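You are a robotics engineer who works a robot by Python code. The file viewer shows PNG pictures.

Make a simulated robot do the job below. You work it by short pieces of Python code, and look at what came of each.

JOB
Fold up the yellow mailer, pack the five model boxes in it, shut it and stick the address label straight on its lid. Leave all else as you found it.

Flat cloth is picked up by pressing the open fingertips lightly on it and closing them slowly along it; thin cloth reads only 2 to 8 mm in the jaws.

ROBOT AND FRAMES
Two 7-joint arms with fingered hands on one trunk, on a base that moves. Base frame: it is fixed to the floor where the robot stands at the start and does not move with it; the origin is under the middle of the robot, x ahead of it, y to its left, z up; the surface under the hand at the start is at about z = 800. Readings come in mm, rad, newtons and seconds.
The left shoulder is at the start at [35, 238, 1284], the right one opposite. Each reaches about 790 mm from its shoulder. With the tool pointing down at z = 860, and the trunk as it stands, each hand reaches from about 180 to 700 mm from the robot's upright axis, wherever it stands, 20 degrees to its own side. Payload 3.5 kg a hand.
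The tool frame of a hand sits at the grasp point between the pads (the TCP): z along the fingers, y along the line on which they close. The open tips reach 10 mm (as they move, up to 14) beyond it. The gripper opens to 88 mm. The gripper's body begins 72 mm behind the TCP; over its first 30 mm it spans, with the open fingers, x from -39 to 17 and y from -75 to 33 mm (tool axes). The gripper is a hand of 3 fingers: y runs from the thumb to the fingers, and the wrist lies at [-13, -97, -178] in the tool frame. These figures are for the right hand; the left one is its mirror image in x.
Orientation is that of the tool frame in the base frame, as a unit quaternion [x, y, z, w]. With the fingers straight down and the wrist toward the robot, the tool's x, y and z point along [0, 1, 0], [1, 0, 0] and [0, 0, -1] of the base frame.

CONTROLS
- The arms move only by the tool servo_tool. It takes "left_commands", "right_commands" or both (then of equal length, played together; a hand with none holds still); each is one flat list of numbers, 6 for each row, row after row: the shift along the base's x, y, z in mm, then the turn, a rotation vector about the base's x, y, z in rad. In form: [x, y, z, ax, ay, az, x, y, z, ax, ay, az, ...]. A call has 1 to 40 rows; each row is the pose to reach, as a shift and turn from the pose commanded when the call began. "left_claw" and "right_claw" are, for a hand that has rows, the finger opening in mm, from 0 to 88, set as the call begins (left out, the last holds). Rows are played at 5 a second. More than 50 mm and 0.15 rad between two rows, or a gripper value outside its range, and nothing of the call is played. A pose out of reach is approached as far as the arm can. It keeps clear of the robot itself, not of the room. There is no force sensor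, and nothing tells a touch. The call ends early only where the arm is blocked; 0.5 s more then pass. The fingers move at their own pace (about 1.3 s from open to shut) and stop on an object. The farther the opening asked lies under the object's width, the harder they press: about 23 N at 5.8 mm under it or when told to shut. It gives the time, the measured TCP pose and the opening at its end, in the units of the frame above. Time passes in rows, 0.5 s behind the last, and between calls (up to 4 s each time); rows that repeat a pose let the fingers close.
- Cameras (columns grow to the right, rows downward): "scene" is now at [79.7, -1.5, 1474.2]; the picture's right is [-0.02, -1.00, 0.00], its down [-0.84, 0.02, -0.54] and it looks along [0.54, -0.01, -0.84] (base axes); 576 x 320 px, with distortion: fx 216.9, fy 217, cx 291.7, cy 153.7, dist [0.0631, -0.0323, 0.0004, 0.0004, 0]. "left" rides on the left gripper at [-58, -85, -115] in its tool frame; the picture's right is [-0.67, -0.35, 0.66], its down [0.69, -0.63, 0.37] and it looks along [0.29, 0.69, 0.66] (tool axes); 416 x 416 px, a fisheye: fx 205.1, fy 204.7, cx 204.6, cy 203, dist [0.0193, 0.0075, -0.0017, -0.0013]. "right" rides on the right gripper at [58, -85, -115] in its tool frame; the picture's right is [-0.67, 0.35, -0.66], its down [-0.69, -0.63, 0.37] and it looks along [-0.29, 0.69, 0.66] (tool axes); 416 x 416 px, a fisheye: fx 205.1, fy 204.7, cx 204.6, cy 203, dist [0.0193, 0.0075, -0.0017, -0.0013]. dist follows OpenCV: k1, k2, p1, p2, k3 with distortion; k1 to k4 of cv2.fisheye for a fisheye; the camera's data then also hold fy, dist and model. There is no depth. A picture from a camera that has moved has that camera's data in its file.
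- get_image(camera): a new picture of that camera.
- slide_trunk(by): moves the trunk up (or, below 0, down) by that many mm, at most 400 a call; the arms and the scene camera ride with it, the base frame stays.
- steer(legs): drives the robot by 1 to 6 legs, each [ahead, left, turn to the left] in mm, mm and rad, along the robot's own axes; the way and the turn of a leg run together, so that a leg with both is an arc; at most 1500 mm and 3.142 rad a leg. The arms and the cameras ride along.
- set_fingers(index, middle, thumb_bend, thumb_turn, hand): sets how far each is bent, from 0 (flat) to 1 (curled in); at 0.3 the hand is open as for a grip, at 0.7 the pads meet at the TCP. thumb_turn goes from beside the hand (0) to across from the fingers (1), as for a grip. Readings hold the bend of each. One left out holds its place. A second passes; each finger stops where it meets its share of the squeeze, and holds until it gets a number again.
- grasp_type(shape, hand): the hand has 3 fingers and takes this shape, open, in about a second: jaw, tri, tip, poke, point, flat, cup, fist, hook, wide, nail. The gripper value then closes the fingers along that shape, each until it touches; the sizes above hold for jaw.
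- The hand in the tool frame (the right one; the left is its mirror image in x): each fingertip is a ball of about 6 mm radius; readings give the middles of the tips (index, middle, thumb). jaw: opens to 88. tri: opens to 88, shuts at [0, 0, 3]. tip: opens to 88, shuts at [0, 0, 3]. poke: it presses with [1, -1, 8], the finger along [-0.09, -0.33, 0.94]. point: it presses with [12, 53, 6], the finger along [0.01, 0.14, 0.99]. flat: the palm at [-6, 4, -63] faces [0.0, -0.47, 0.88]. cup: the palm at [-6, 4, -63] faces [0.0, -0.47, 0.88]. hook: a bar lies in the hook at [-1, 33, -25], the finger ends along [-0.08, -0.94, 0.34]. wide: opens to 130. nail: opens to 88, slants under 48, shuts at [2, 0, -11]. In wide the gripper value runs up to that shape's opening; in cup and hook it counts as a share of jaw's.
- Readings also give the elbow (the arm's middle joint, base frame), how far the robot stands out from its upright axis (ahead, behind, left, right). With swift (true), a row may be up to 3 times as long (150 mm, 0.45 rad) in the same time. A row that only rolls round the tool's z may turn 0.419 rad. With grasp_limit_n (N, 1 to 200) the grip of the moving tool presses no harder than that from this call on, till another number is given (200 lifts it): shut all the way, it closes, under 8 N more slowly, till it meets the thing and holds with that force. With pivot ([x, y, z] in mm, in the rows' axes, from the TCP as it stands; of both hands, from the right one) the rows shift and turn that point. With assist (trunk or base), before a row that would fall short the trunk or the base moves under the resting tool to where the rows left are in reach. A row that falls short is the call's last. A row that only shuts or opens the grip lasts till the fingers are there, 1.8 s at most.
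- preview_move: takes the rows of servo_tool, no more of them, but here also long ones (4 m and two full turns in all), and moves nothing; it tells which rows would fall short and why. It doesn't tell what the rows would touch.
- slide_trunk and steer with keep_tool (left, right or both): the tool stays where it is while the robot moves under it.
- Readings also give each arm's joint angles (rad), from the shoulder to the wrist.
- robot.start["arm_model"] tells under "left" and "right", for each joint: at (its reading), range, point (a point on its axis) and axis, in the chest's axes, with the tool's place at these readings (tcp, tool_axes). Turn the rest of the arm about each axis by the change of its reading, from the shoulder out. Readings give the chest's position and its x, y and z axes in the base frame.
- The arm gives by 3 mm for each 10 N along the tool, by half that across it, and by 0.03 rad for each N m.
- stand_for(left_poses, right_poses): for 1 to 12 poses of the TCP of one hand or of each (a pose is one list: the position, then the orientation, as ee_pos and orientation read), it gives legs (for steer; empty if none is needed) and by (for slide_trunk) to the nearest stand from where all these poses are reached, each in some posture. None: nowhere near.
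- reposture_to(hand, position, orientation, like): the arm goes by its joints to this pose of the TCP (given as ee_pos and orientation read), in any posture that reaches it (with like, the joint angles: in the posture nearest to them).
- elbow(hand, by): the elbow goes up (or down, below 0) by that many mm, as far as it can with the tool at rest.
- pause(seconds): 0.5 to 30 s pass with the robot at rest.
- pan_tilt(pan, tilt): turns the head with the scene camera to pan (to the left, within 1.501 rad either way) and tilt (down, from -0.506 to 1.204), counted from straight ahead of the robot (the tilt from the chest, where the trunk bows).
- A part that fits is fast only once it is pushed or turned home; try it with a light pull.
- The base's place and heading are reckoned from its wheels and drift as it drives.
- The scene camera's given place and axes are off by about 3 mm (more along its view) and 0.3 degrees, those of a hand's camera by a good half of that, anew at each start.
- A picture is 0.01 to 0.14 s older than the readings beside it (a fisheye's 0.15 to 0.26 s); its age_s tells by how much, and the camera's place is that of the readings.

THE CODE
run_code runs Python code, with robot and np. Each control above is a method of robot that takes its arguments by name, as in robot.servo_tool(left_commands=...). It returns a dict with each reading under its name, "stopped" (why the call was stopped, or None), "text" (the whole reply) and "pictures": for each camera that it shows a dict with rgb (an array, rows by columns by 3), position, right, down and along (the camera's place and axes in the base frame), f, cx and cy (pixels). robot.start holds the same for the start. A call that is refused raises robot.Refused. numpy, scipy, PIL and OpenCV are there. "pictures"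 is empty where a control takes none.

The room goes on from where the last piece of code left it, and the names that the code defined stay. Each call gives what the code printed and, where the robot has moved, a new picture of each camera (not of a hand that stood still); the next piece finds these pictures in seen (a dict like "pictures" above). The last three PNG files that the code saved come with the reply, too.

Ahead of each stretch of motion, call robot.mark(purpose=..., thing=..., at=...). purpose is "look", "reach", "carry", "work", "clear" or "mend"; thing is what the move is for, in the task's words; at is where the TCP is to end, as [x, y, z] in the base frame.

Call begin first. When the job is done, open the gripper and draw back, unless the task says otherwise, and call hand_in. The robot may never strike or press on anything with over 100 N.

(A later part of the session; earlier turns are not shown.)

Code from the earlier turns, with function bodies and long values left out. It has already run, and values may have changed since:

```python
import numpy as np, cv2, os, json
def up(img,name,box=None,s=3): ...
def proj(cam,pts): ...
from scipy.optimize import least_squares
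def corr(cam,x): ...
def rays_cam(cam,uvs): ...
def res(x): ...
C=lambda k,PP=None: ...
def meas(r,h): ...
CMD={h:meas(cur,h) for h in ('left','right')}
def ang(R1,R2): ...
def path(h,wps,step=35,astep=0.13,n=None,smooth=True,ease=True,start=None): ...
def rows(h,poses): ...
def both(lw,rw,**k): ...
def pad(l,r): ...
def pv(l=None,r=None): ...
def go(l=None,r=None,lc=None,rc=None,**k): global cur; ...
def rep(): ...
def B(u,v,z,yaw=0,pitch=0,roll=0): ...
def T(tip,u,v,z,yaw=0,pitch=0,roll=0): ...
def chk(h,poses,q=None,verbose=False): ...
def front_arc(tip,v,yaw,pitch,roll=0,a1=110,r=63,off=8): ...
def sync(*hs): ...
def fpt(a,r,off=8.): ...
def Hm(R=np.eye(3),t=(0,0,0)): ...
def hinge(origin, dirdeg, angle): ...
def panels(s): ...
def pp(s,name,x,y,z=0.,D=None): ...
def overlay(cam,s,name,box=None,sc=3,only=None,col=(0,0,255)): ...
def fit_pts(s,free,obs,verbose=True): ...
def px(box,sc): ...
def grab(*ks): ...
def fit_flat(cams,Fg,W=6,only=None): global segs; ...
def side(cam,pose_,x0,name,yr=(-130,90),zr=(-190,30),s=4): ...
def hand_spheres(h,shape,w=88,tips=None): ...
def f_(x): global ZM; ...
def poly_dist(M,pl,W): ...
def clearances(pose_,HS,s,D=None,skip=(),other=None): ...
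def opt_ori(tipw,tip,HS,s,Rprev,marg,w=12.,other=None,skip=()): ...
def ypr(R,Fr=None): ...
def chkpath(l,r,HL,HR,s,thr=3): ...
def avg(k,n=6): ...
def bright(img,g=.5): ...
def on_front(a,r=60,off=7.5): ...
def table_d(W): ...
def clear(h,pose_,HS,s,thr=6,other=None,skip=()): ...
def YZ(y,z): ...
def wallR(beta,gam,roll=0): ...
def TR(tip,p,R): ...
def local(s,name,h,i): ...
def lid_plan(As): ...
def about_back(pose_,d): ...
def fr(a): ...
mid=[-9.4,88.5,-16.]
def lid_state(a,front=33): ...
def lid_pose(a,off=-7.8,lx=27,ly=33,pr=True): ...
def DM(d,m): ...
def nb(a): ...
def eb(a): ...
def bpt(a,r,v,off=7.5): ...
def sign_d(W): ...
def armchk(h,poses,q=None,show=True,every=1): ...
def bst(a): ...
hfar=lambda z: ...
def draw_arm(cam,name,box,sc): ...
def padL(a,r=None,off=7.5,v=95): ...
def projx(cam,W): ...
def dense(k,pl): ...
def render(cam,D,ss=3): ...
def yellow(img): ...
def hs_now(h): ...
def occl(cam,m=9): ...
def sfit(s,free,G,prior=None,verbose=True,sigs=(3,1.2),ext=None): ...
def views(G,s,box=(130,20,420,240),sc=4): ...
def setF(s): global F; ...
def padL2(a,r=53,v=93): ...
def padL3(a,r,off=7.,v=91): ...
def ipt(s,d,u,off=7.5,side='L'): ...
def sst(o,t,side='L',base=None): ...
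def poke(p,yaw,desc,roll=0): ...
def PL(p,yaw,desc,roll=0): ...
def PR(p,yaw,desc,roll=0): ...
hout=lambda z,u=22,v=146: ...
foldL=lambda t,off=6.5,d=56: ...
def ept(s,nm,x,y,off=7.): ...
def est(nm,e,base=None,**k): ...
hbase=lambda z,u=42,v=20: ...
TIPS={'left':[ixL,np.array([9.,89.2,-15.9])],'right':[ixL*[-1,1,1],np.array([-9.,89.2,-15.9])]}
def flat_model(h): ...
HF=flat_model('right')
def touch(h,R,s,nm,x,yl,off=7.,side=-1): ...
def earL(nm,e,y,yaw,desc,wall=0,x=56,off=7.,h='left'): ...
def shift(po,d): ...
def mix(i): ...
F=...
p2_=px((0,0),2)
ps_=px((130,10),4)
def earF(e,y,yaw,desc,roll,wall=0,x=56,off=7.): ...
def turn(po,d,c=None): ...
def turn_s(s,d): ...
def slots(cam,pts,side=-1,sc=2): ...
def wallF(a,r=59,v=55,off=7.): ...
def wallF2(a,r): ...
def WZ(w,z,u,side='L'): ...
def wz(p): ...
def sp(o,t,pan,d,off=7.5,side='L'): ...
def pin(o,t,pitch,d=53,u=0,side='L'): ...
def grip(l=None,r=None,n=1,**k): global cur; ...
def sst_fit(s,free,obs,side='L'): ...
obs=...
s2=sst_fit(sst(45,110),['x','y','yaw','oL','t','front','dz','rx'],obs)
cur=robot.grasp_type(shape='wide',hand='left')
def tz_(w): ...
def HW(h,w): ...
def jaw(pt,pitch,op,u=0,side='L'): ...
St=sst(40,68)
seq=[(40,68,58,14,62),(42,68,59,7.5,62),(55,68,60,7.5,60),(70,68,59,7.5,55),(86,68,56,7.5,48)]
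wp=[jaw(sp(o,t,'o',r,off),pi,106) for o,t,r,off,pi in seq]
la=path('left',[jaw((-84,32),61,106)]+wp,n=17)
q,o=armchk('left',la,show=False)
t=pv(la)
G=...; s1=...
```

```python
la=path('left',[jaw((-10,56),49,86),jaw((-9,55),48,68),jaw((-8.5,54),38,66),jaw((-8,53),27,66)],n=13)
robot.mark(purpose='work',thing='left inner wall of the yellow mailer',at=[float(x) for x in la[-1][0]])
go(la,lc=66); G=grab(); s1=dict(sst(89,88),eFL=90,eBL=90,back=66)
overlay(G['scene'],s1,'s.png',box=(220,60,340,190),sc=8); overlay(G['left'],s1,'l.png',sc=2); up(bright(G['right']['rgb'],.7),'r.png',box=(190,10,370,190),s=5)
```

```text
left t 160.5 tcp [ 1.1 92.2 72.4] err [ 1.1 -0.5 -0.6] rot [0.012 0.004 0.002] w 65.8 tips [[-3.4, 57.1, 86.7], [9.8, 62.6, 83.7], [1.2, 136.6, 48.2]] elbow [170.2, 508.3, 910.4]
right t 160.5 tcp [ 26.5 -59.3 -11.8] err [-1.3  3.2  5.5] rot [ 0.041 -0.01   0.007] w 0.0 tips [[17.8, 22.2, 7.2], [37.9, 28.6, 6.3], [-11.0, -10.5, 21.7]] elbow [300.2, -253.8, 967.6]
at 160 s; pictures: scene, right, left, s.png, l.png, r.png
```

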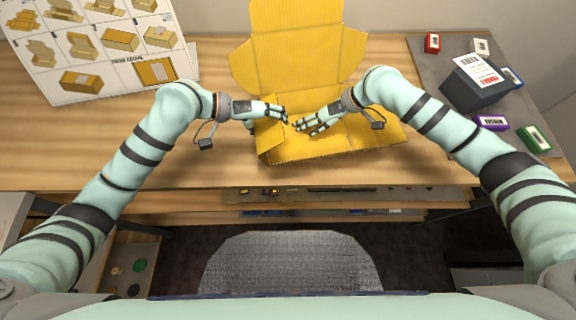

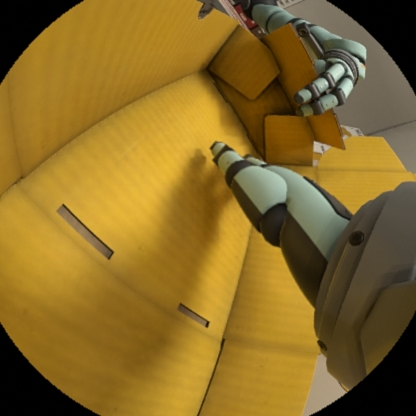

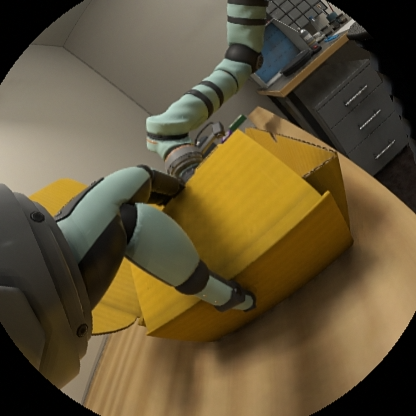

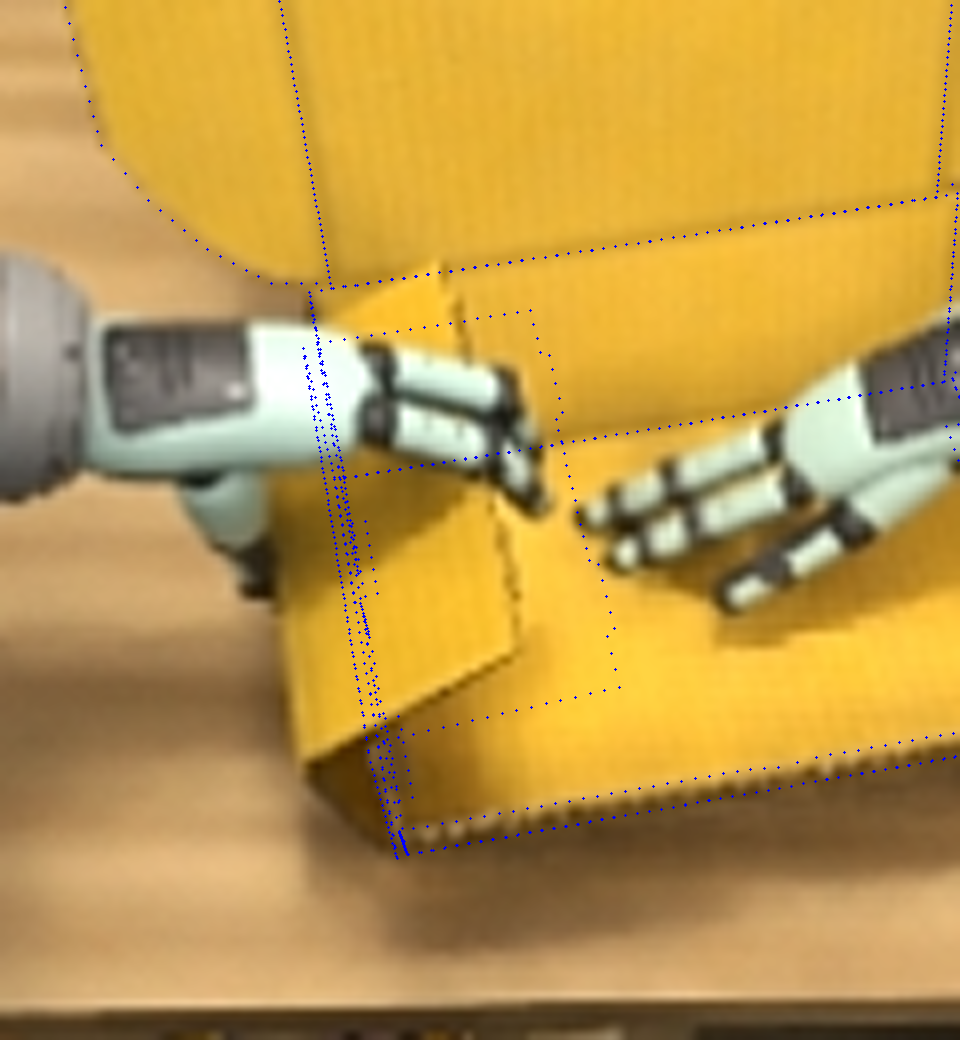

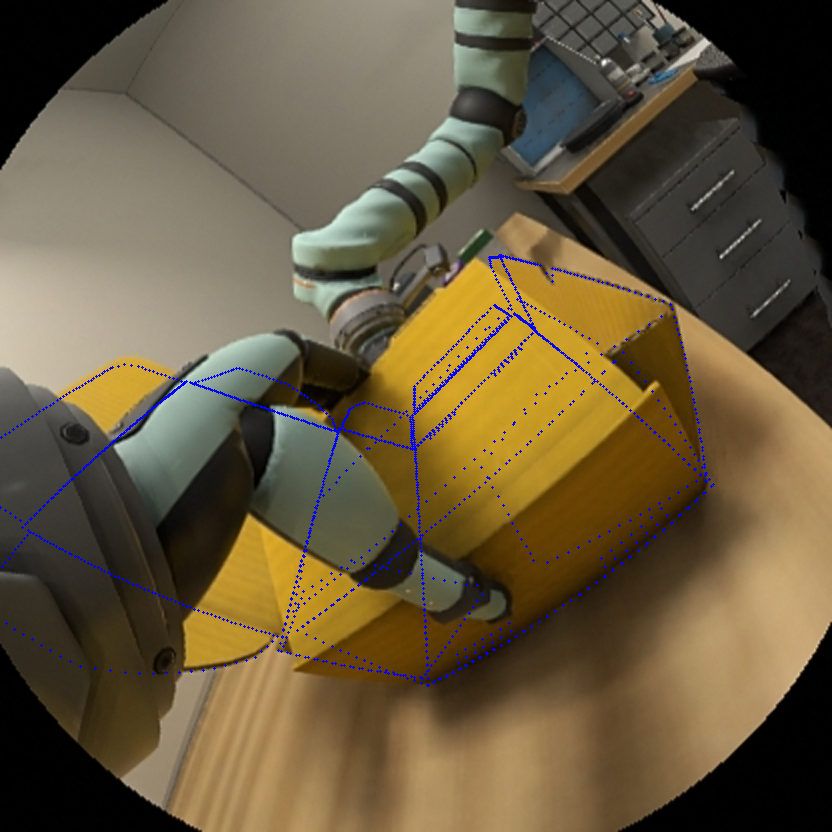

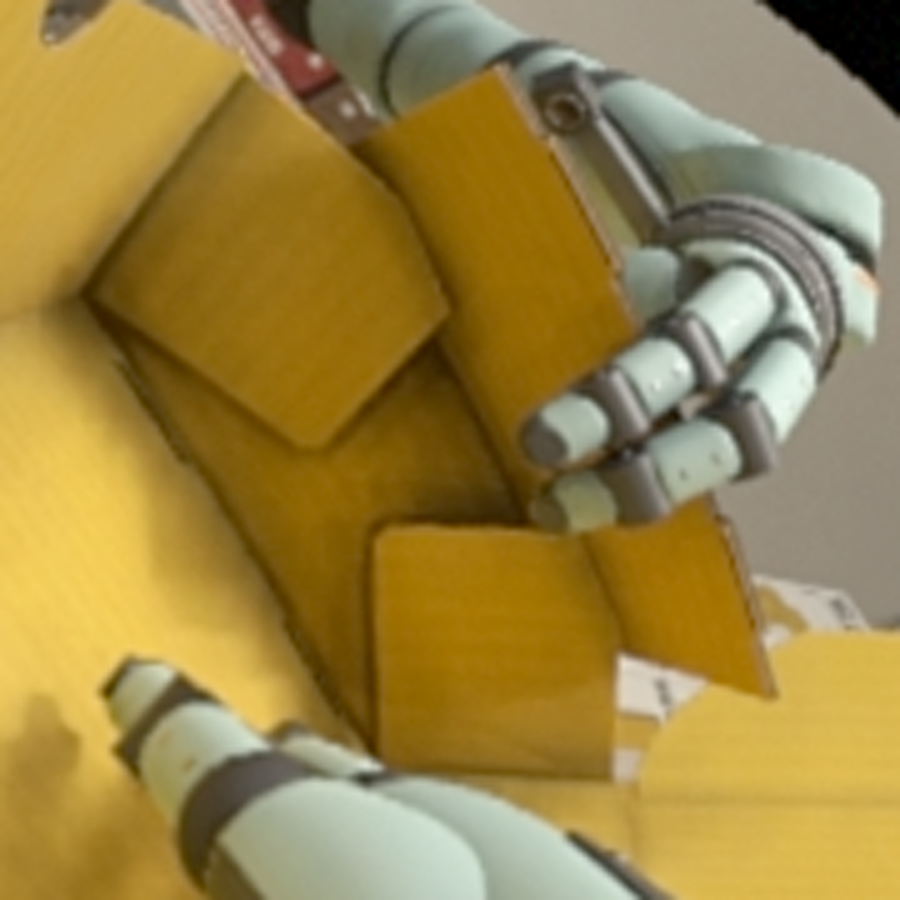

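```python
def tips(h): return np.array(cur[h+'_fingertips'],float)
def tipsw(h):
    p,R=meas(cur,h); return np.array([wz(F.l(p+R@t)) for t in tips(h)]).round(1)
def at_thumb(h,pt,pitch,u=0,tp=None):
    side='L' if h=='left' else 'R'; return T(tips(h)[2] if tp is None else tp,*WZ(pt[0],pt[1],u,side),-90 if side=='L' else 90,pitch,0)
def fingers(h,**k):
    global cur
    cur=robot.set_fingers(hand=h,**k); print('bend',cur[h+'_bend'],'tool',cur[h+'_fingertips'],'wz',tipsw(h).tolist()); return cur
print(cur['left_bend'],cur['left_fingertips'])
robot.mark(purpose='mend',thing='left inner wall of the yellow mailer',at=[float(x) for x in CMD['left'][0]])
fingers('left',index=.2,middle=.22)
la=path('left',[at_thumb('left',(-13,52),45),at_thumb('left',(-8,55),62)],n=7)
robot.mark(purpose='work',thing='left side wall of the yellow mailer',at=[float(x) for x in la[-1][0]])
go(la); print(tipsw('left')); G=grab('left','right'); s1=dict(sst(89,58),eFL=90,eBL=90,back=66); views(G,s1)
```

```text
[0.41, 0.46, 0.38, 0.98] [[-4.7, 37.8, 2.8], [8.6, 31.6, 3.0], [0.3, -50.5, 2.0]]
bend [0.21, 0.22, 0.11, 0.98] tool [[-5.7, 60.3, -2.8], [9.2, 60.2, 2.5], [-0.8, -51.6, 0.1]] wz [[79.7, 102.7], [81.9, 97.9], [-19.0, 49.8]]
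left t 163.7 tcp [  2.1 102.6  99.5] err [ 1.3  0.5 -1.1] rot [0.008 0.003 0.003] w 99.8 tips [[-4.3, 75.7, 155.0], [11.6, 71.8, 151.2], [1.1, 129.2, 52.6]] elbow [112.3, 452.3, 862.5]
right t 163.7 tcp [ 27.6 -59.1 -11.1] err [-0.2  3.4  6.2] rot [ 0.045 -0.011  0.003] w 80.5 tips [[19.2, 21.8, 7.6], [39.6, 27.4, 6.2], [-9.7, -10.3, 22.6]] elbow [301.5, -252.0, 970.4]
[[ 42.6 155. ]
 [ 46.5 151.2]
 [-10.9  52.6]]
at 164 s; pictures: scene, right, left, l.png, r.png
```

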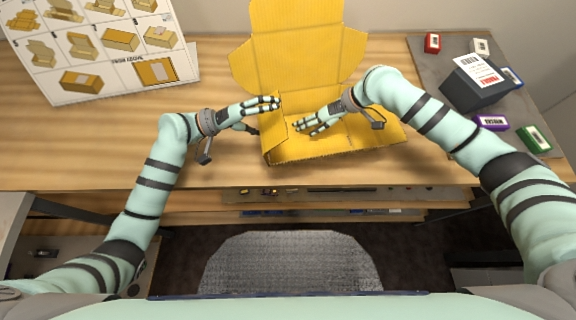

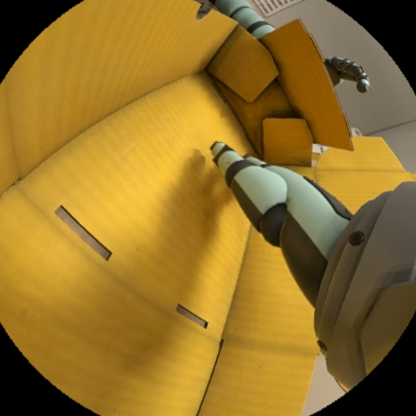

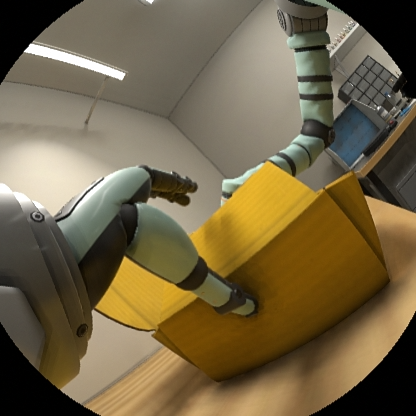

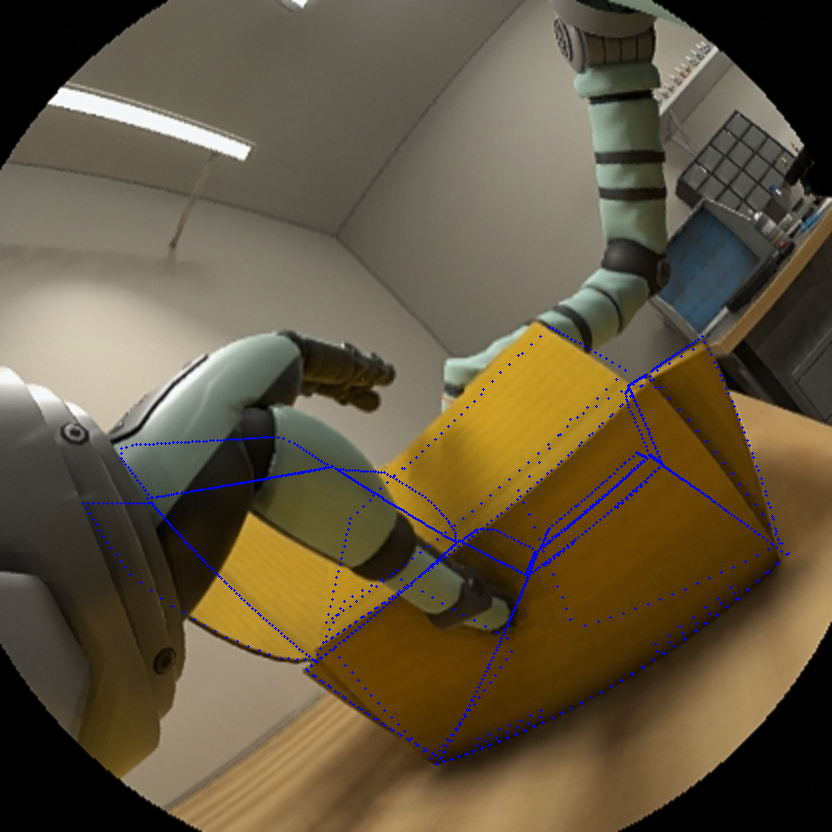

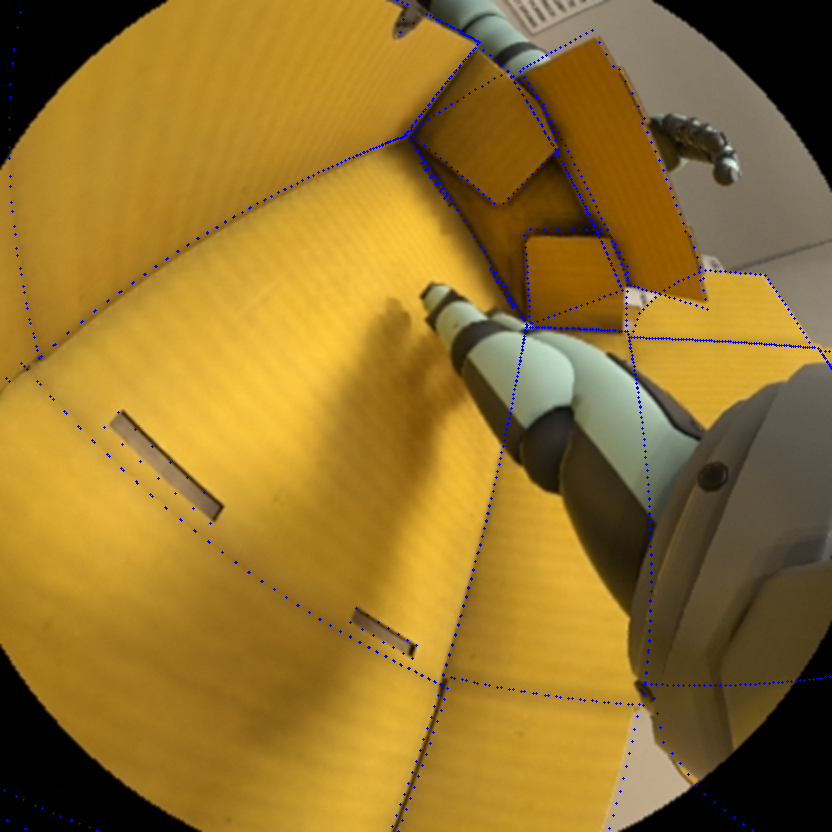

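```python
robot.mark(purpose='work',thing='left inner wall of the yellow mailer',at=[float(x) for x in CMD['left'][0]])
fingers('left',index=.54,middle=.54)
tp=tips('left')[2]
la=path('left',[at_thumb('left',(-8,55),47),at_thumb('left',(-7,54),27)],n=9)
robot.mark(purpose='work',thing='left inner wall of the yellow mailer',at=[float(x) for x in la[-1][0]])
go(la); print(tipsw('left').tolist()); G=grab(); s1=dict(sst(89,88),eFL=90,eBL=90,back=66)
overlay(G['scene'],s1,'s.png',box=(220,60,340,190),sc=8); overlay(G['left'],s1,'l.png',sc=2); up(bright(G['right']['rgb'],.7),'r.png',box=(190,10,370,190),s=5)
```

```text
bend [0.51, 0.54, 0.36, 0.97] tool [[-5.0, 26.5, 4.2], [8.7, 24.6, 3.2], [-0.7, -51.2, -0.5]] wz [[32.1, 120.6], [30.3, 119.3], [-9.2, 54.6]]
left t 167.3 tcp [-1.5 79.3 82.2] err [-2.2 -0.1  5.4] rot [-0.016 -0.001  0.   ] w 58.2 tips [[-6.6, 57.2, 90.0], [9.1, 57.7, 90.3], [-2.5, 123.0, 57.6]] elbow [178.4, 498.5, 914.2]
right t 167.3 tcp [ 25.6 -57.9 -12.4] err [-2.2  4.6  4.9] rot [ 0.037 -0.011 -0.002] w 80.7 tips [[18.6, 24.7, 6.4], [37.2, 30.4, 5.4], [-11.5, -8.7, 20.9]] elbow [301.8, -249.3, 969.0]
[[61.1, 90.0], [60.6, 90.3], [-4.7, 57.6]]
at 167 s; pictures: scene, left, s.png, l.png, r.png
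```

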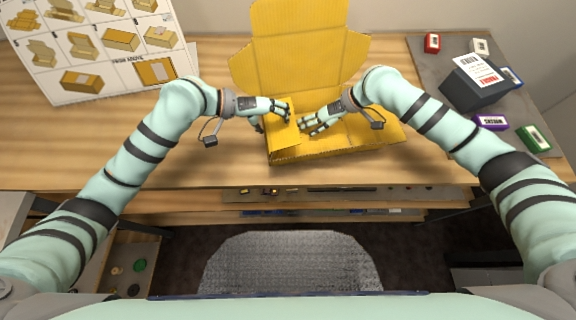

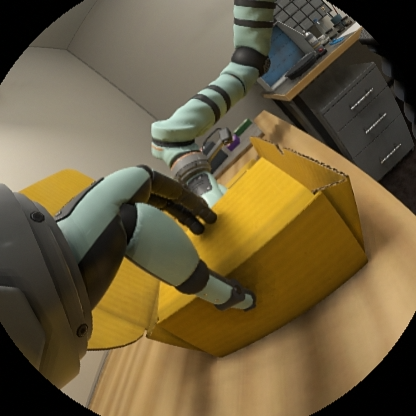

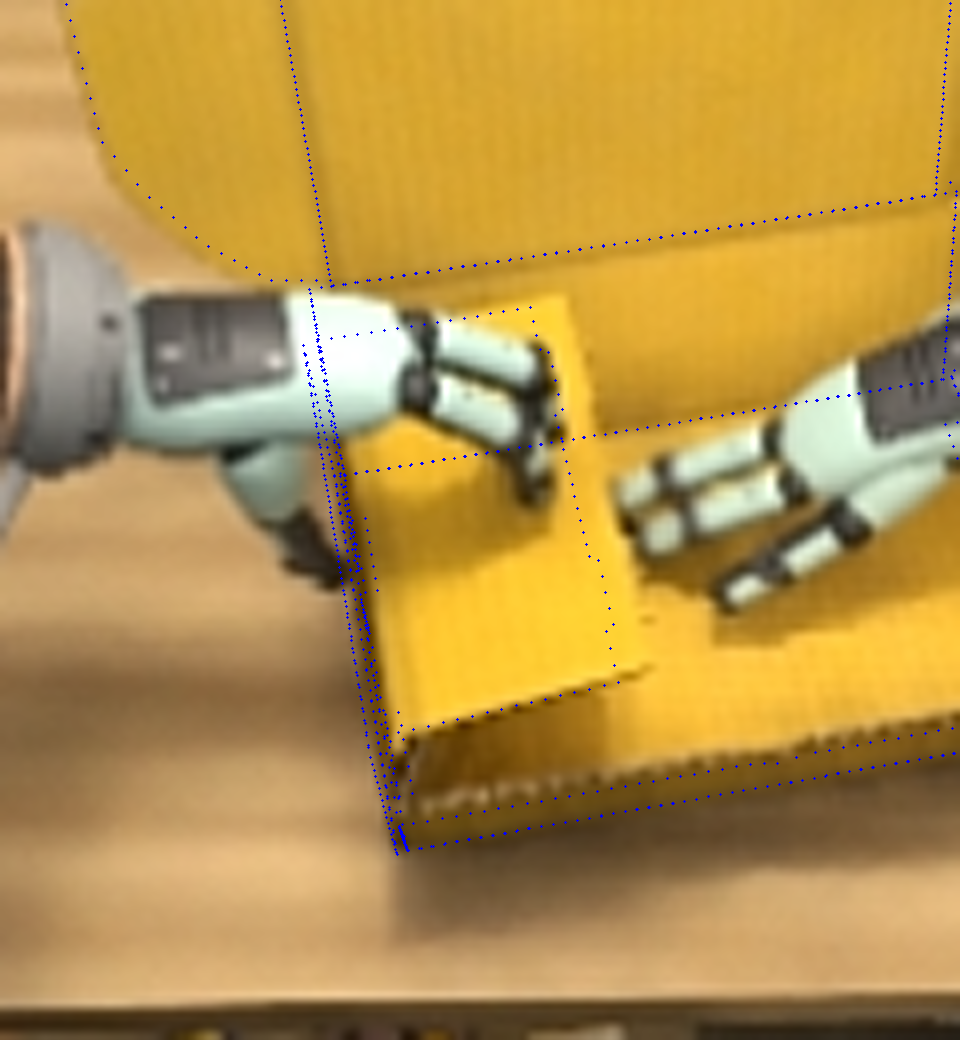

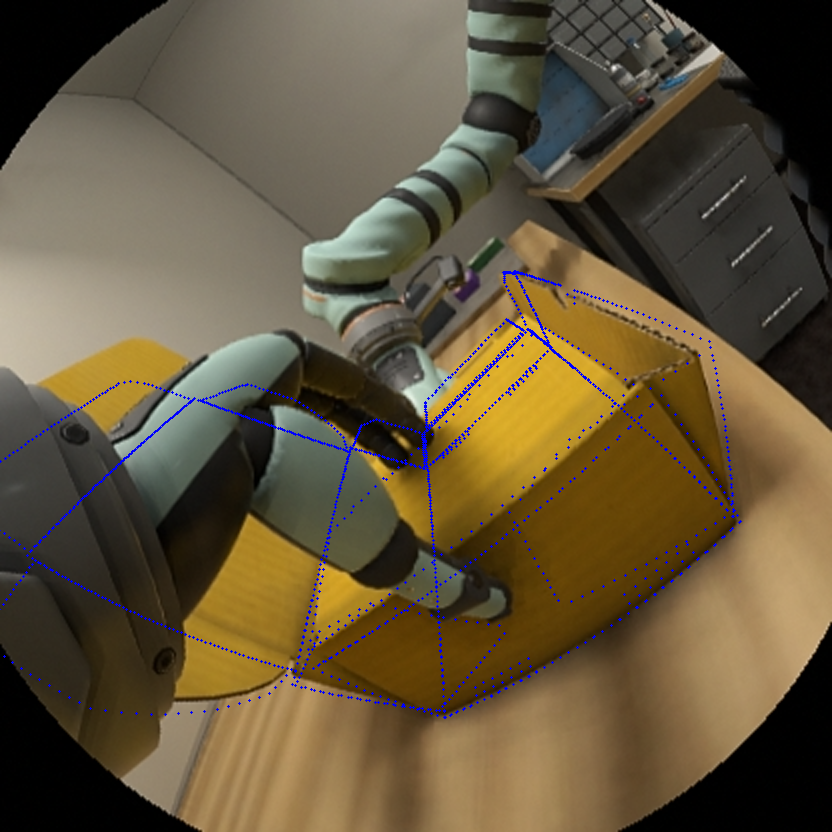

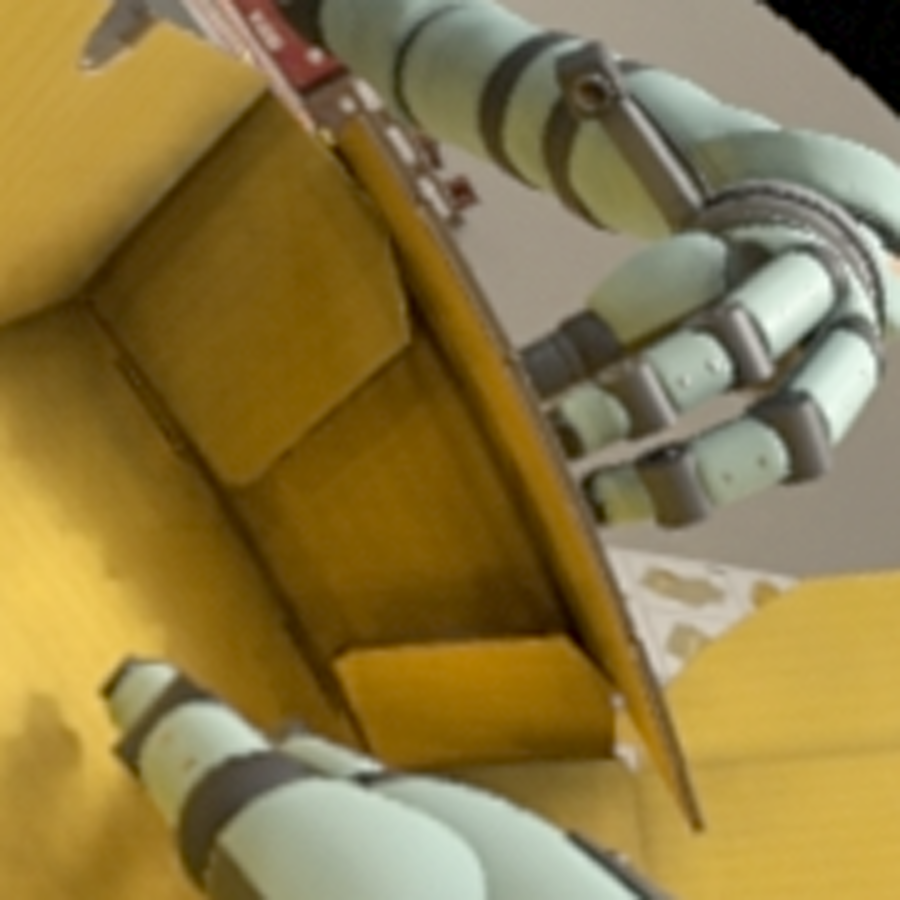

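```python
s1=sfit(dict(sst(92,86),eFL=95,eBL=135,front=79,back=71,lid=2),['back','lid','front'],G,sigs=(2,1.2)); St=dict(s1)
def flapR(a,off=7.,lx=20,ly=32,yaw=76,desc=14,lid=None):
    s=dict(St,back=a,lid=St['lid'] if lid is None else lid); return touch('right',poke(0,yaw,desc),s,'fR',lx,ly,off),s
for a in (70,80,89):
    po,s=flapR(a); print(a,[F.l(po[0]+po[1]@t).round(0) for t in TIPS['right']],clear('right',po,HF,s,thr=12))
pre=flapR(St['back'],off=20)[0]
tR=lambda po:F.l(po[0]+po[1]@mid)
ra=path('right',[TR(mid,tR(CMD['right'])+[-4,-12,32],CMD['right'][1]),PR([32,-90,92],84,27),PR([60,-192,112],72,18),PR([128,-190,104],68,15),shift(pre,[2,-18,3]),pre],step=42)
chkpath(None,ra,HW('left',66),HF,St,thr=10)
rb=path('right',[flapR(a)[0] for a in (St['back']+2,80,90)],start=pre,n=7)
q,o=armchk('right',ra+rb,show=False); print(len(ra),o.min(0),o.max(0)); t=pv(None,ra+rb)
```

```text
{'back': 73.8, 'lid': 3.4, 'front': 78.7} cost 1333.3
70 [array([ 118., -127.,   99.]), array([ 138., -122.,   99.])] {'ix1-fR+': -7.0, 'ix2-fR-': -6.0, 'ix0-fR+': -3.7, 'mi0-fR-': 5.6, 'mi1-fR-': 7.2}
80 [array([ 100., -127.,  104.]), array([ 121., -122.,  105.])] {'ix1-fR+': -7.0, 'ix2-fR-': -6.0, 'ix0-fR+': -5.5, 'mi0-fR-': 8.3, 'mi1-fR-': 9.8}
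89 [array([  84., -127.,  107.]), array([ 104., -122.,  107.])] {'ix0-fR+': -7.3, 'ix1-fR+': -7.0, 'ix2-fR-': -5.2, 'mi0-fR-': 10.6, 'mi1-fR-': 11.9}
  row 1 L {} R {'mi2-base+': 7.1, 'ix2-base+': 7.7}
  row 10 L {} R {'ix1-fR-': 6.7, 'ix0-fR-': 7.4, 'ix2-fR-': 8.1}
  row 11 L {} R {'ix0-fR-': -2.2, 'ix1-fR-': -0.8, 'ix2-fR-': 6.4, 'th2-fR+': 7.3}
11 [7.61454015e-04 1.27771118e+02 4.69431095e+02 4.44908050e+02] [2.55716941e-01 1.70265967e+02 7.01812244e+02 5.88569350e+02]
preview: every row is in reach
right fingertips at the last pose, as now bent (base frame): [[573.0, 6.0, 909.0], [591.0, 15.0, 908.0], [549.0, -33.0, 912.0]]
at 167 s; pictures: scene
```

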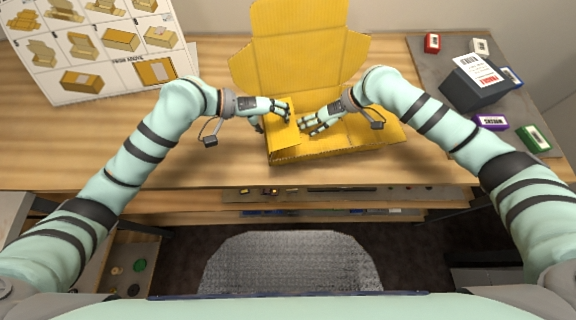

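```python
pre=flapR(74,off=26,yaw=70,desc=11,ly=29)[0]
ra=path('right',[TR(mid,tR(CMD['right'])+[-4,-12,32],CMD['right'][1]),PR([30,-90,92],82,26),PR([62,-186,108],66,15),PR([128,-178,103],62,12),shift(pre,[3,-18,2]),pre],step=40)
chkpath(None,ra,HW('left',66),HF,St,thr=6)
hold_b=lambda a:flapR(a,off=12,yaw=78,desc=11,ly=29)[0]
print(clear('right',hold_b(89),HF,dict(St,back=89,lid=3),thr=8))
rb=path('right',[hold_b(a) for a in (76,83,91)],start=pre,n=7)
q,o=armchk('right',ra+rb,show=False); print(len(ra),o.min(0),o.max(0)); t=pv(None,ra+rb)
if 'short' not in t:
    robot.mark(purpose='work',thing='back wall of the yellow mailer',at=[float(x) for x in rb[-1][0]])
    go(None,ra+rb); print(tipsw('left').tolist()); G=grab(); s1=sfit(dict(St,back=88,eBL=90),['x','y','yaw','back','lid','front'],G,sigs=(2,1.2))
    overlay(G['scene'],s1,'s.png',box=(200,20,420,190),sc=5); overlay(G['left'],s1,'l.png',sc=2); up(bright(G['right']['rgb'],.7),'r.png',s=2)
```

```text
row 11 L {} R {'ix0-fR-': 1.2, 'ix1-fR-': 2.6, 'th2-fR+': 5.3}
{'ix0-fR-': -5.5, 'ix1-fR-': -4.2, 'ix2-fR-': 0.0}
11 [3.63418224e-03 1.11871889e+02 4.69449590e+02 4.44130666e+02] [2.92903494e-01 1.68169190e+02 7.00242650e+02 5.81520203e+02]
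preview: every row is in reach
right fingertips at the last pose, as now bent (base frame): [[577.0, 7.0, 907.0], [594.0, 17.0, 906.0], [554.0, -33.0, 908.0]]
left t 171.4 tcp [ 2.8 78.4 76.1] err [ 2.1 -1.1 -0.7] rot [ 0.007 -0.001  0.006] w 59.3 tips [[-1.7, 55.7, 84.2], [13.7, 56.8, 81.0], [1.6, 122.6, 52.5]] elbow [178.4, 498.5, 914.2]
right t 171.4 tcp [  82.  -188.9   52.3] err [0.3 1.9 0.2] rot [ 0.003  0.001 -0.004] w 80.7 tips [[85.7, -125.6, 106.1], [106.1, -119.5, 105.8], [54.4, -157.9, 108.7]] elbow [325.9, -252.2, 995.3]
[[62.6, 84.2], [61.5, 81.0], [-4.3, 52.5]]
{'x': 456.7, 'y': 104.2, 'yaw': 12.2, 'back': 82.5, 'lid': 10.4, 'front': 86.3} cost 1212.3
at 171 s; pictures: scene, right, left, s.png, l.png, r.png
```

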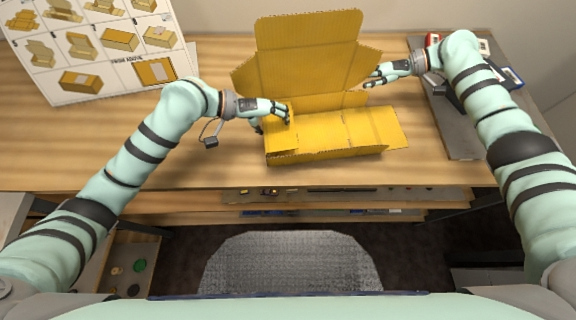

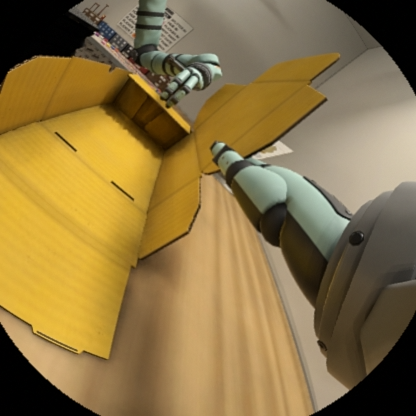

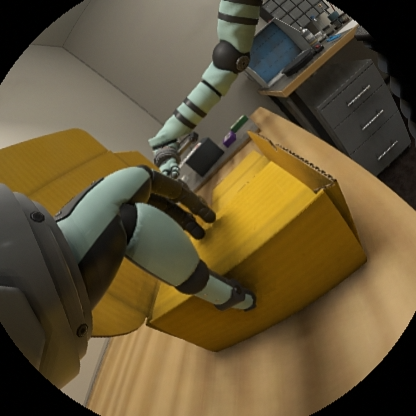

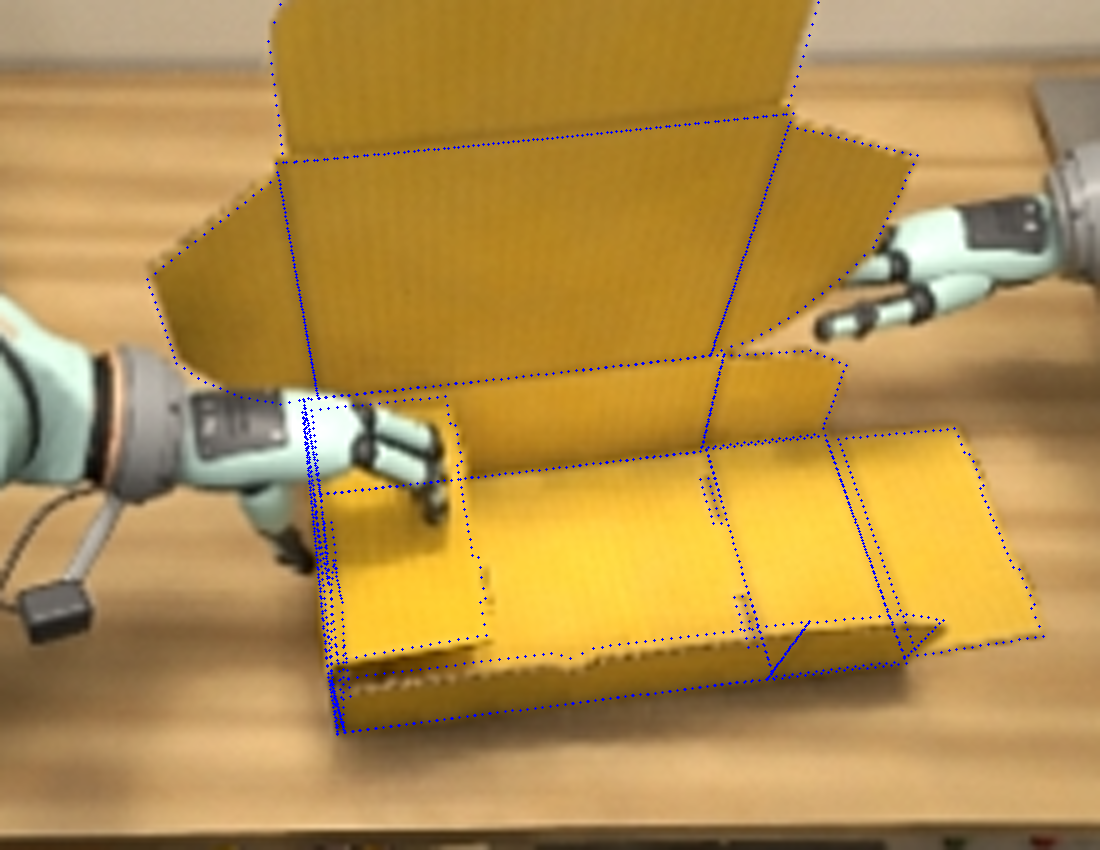

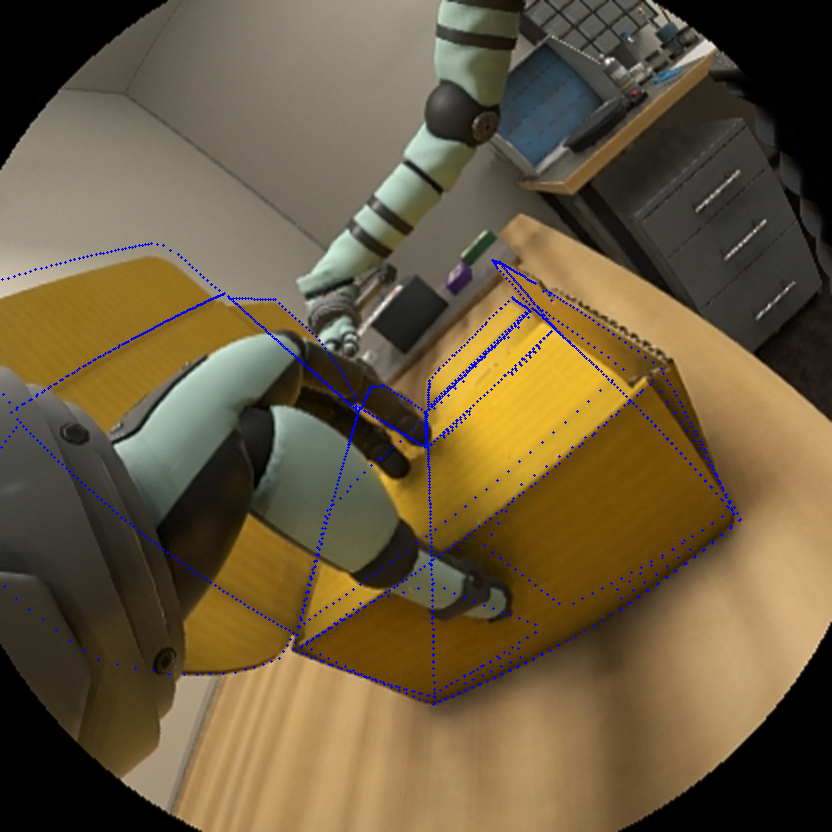

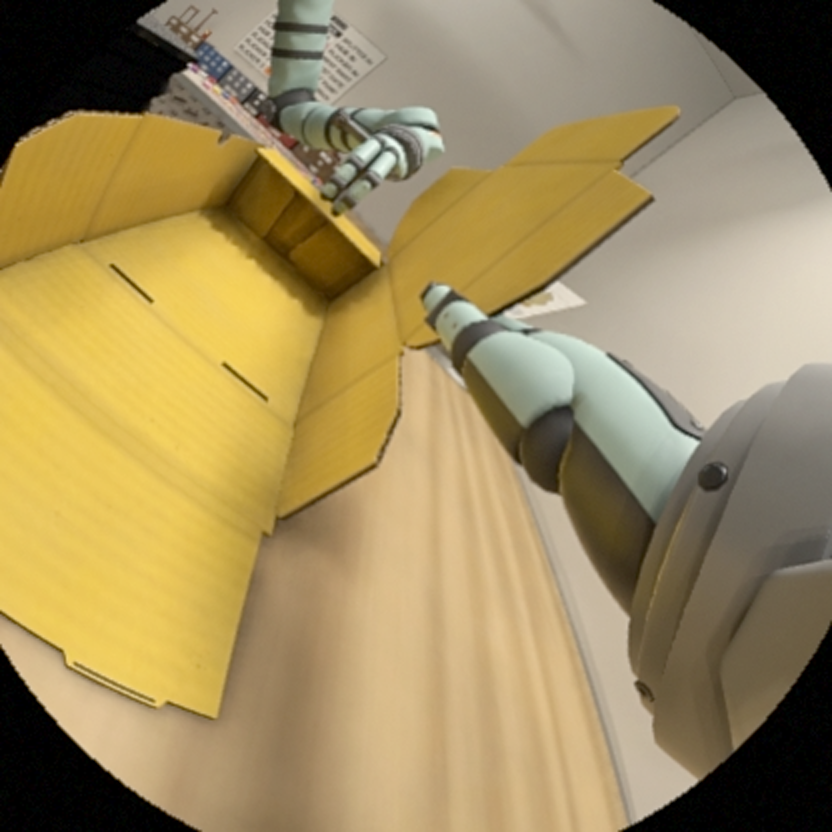

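```python
obs=slots(G['right'],[(111,265),(152,301),(224,364),(267,399)])+[(G['left'],p2_(435,703),'base',76.7,119.8,0),(G['left'],p2_(736,518),'base',-76.7,119.8,0),(G['right'],p2_(218,717),'iR',70.5,71.5,0),(G['right'],p2_(404,348),'back',73,-112,0),(G['left'],p2_(672,366),'front',73.3,-114.7,0),(G['left'],p2_(294,648),'oL',73,-77.5,0),(G['left'],p2_(648,380),'oL',73,77.5,0),(G['right'],p2_(258,149),'iL',70.5,71.5,0),(G['right'],p2_(379,266),'iL',70.5,-71.5,0)]
s2=sst_fit(s1,['x','y','yaw','oL','t','front','back'],obs); s2.update(eFL=90,eBL=90,lid=s1['back']+s1['lid']-s2['back'])
overlay(dict(G['right'],rgb=bright(G['right']['rgb'],.7)),s2,'r.png',box=(90,50,220,170),sc=8)
up(bright(G['right']['rgb'],.6),'a.png',box=(100,60,210,160),s=9)
```

```text
{'x': 456.8, 'y': 105.6, 'yaw': 12.4, 'oL': 92.7, 't': 89.3, 'front': 84.2, 'back': 83.9} res [2.1 2.7 1.6 2.1 3.  3.3 0.4 2.  1.6 3.9 2.2 0.1 1.1]
at 171 s; pictures: r.png, a.png
```

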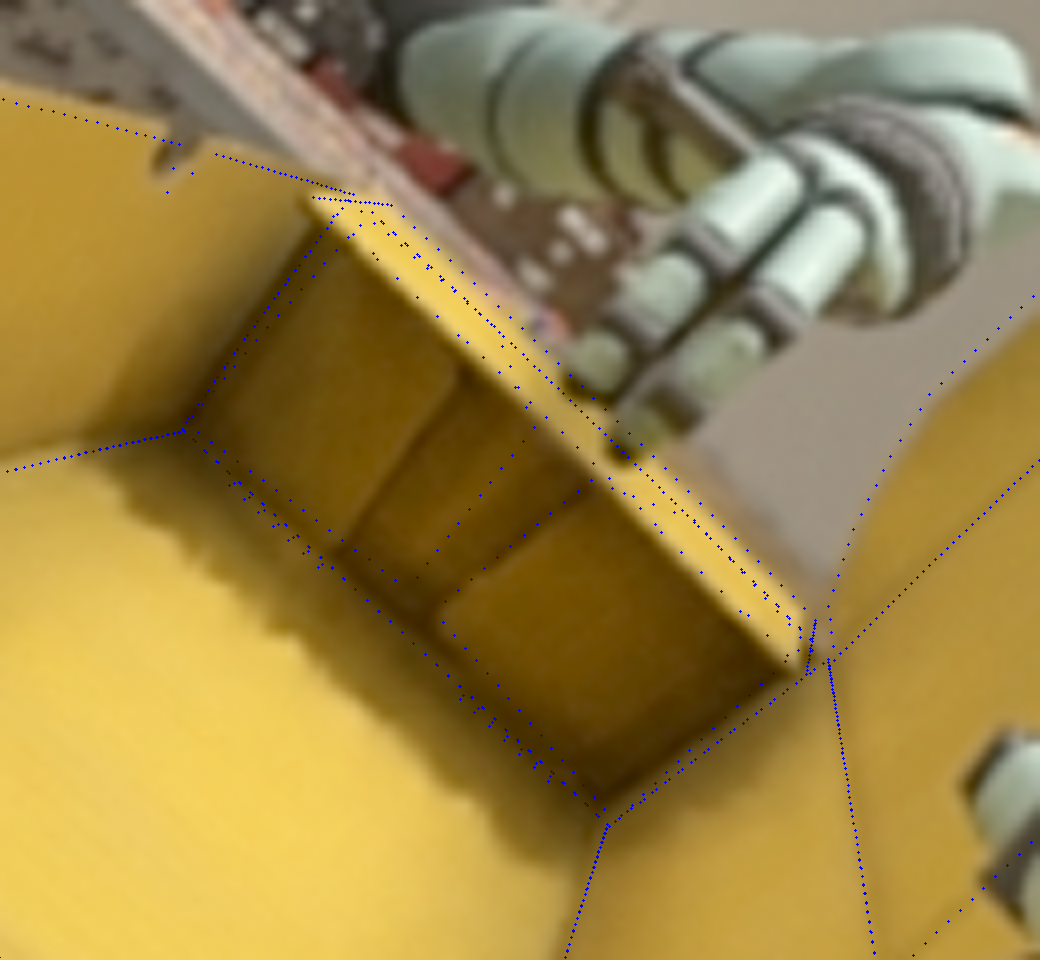

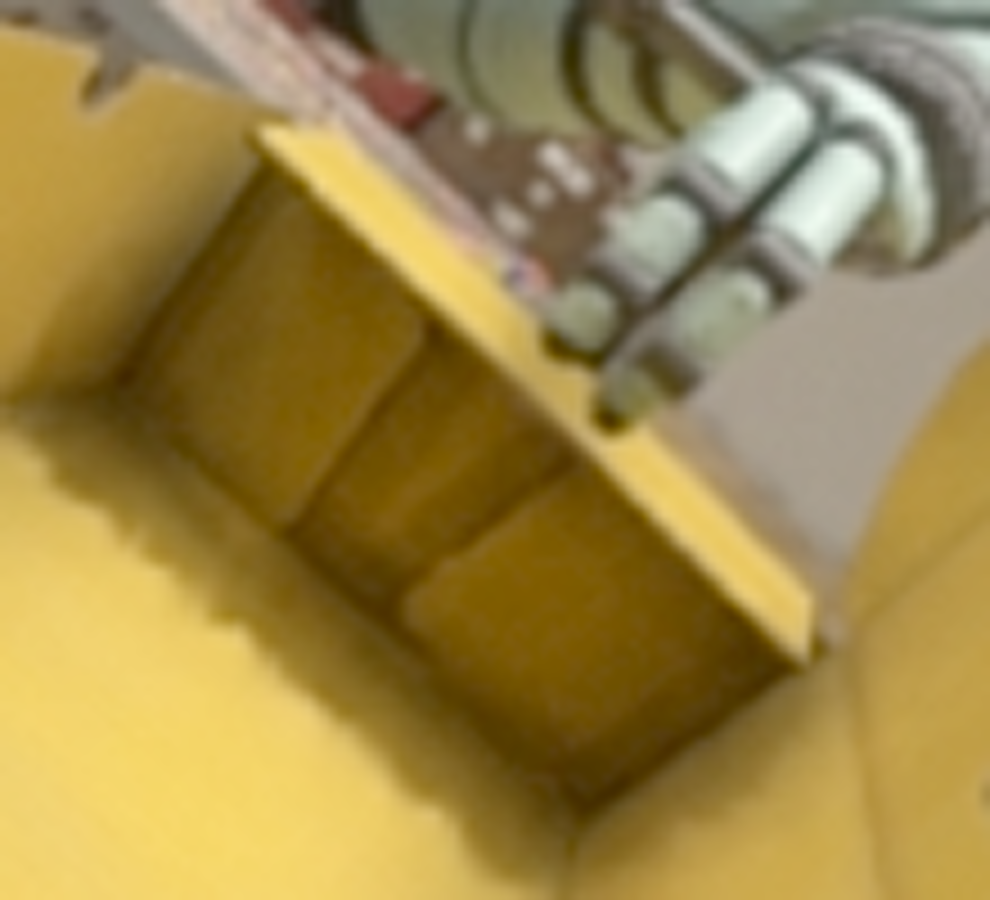

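```python
St=dict(s2); setF(St); print(tipsw('left').tolist(),ypr(CMD['left'][1]))
tp=np.array([-.7,-51.2,-.5])
la=path('left',[at_thumb('left',(-10,54),36,tp=tp)],n=3,ease=False)
robot.mark(purpose='work',thing='left inner wall of the yellow mailer',at=[float(x) for x in la[-1][0]])
go(la); print(tipsw('left').tolist()); G=grab()
overlay(dict(G['right'],rgb=bright(G['right']['rgb'],.65)),dict(sst(88,82),front=80),'r.png',box=(90,50,220,170),sc=8); up(G['left']['rgb'],'l.png',box=(220,100,400,280),s=5); up(G['scene']['rgb'],'s.png',box=(240,80,340,180),s=8)
```

```text
[[64.5, 84.2], [62.5, 81.0], [-2.5, 52.5]] [-87.  27.   0.]
left t 173.2 tcp [ 1.  84.8 82.8] err [ 0.3 -1.8 -0.9] rot [ 0.002 -0.002  0.005] w 58.8 tips [[-3.5, 63.7, 94.5], [10.1, 63.1, 94.8], [-0.1, 124.6, 52.4]] elbow [161.7, 499.2, 902.1]
right t 173.2 tcp [  95.  -186.4   51.9] err [ 0.3  1.5 -0.2] rot [ 0.003  0.001 -0.004] w 0.2 tips [[96.1, -121.9, 105.6], [115.4, -115.9, 105.4], [65.8, -156.9, 108.3]] elbow [325.9, -252.2, 995.3]
[[54.6, 94.5], [55.2, 94.8], [-6.3, 52.4]]
at 173 s; pictures: scene, right, left, r.png, l.png, s.png
```

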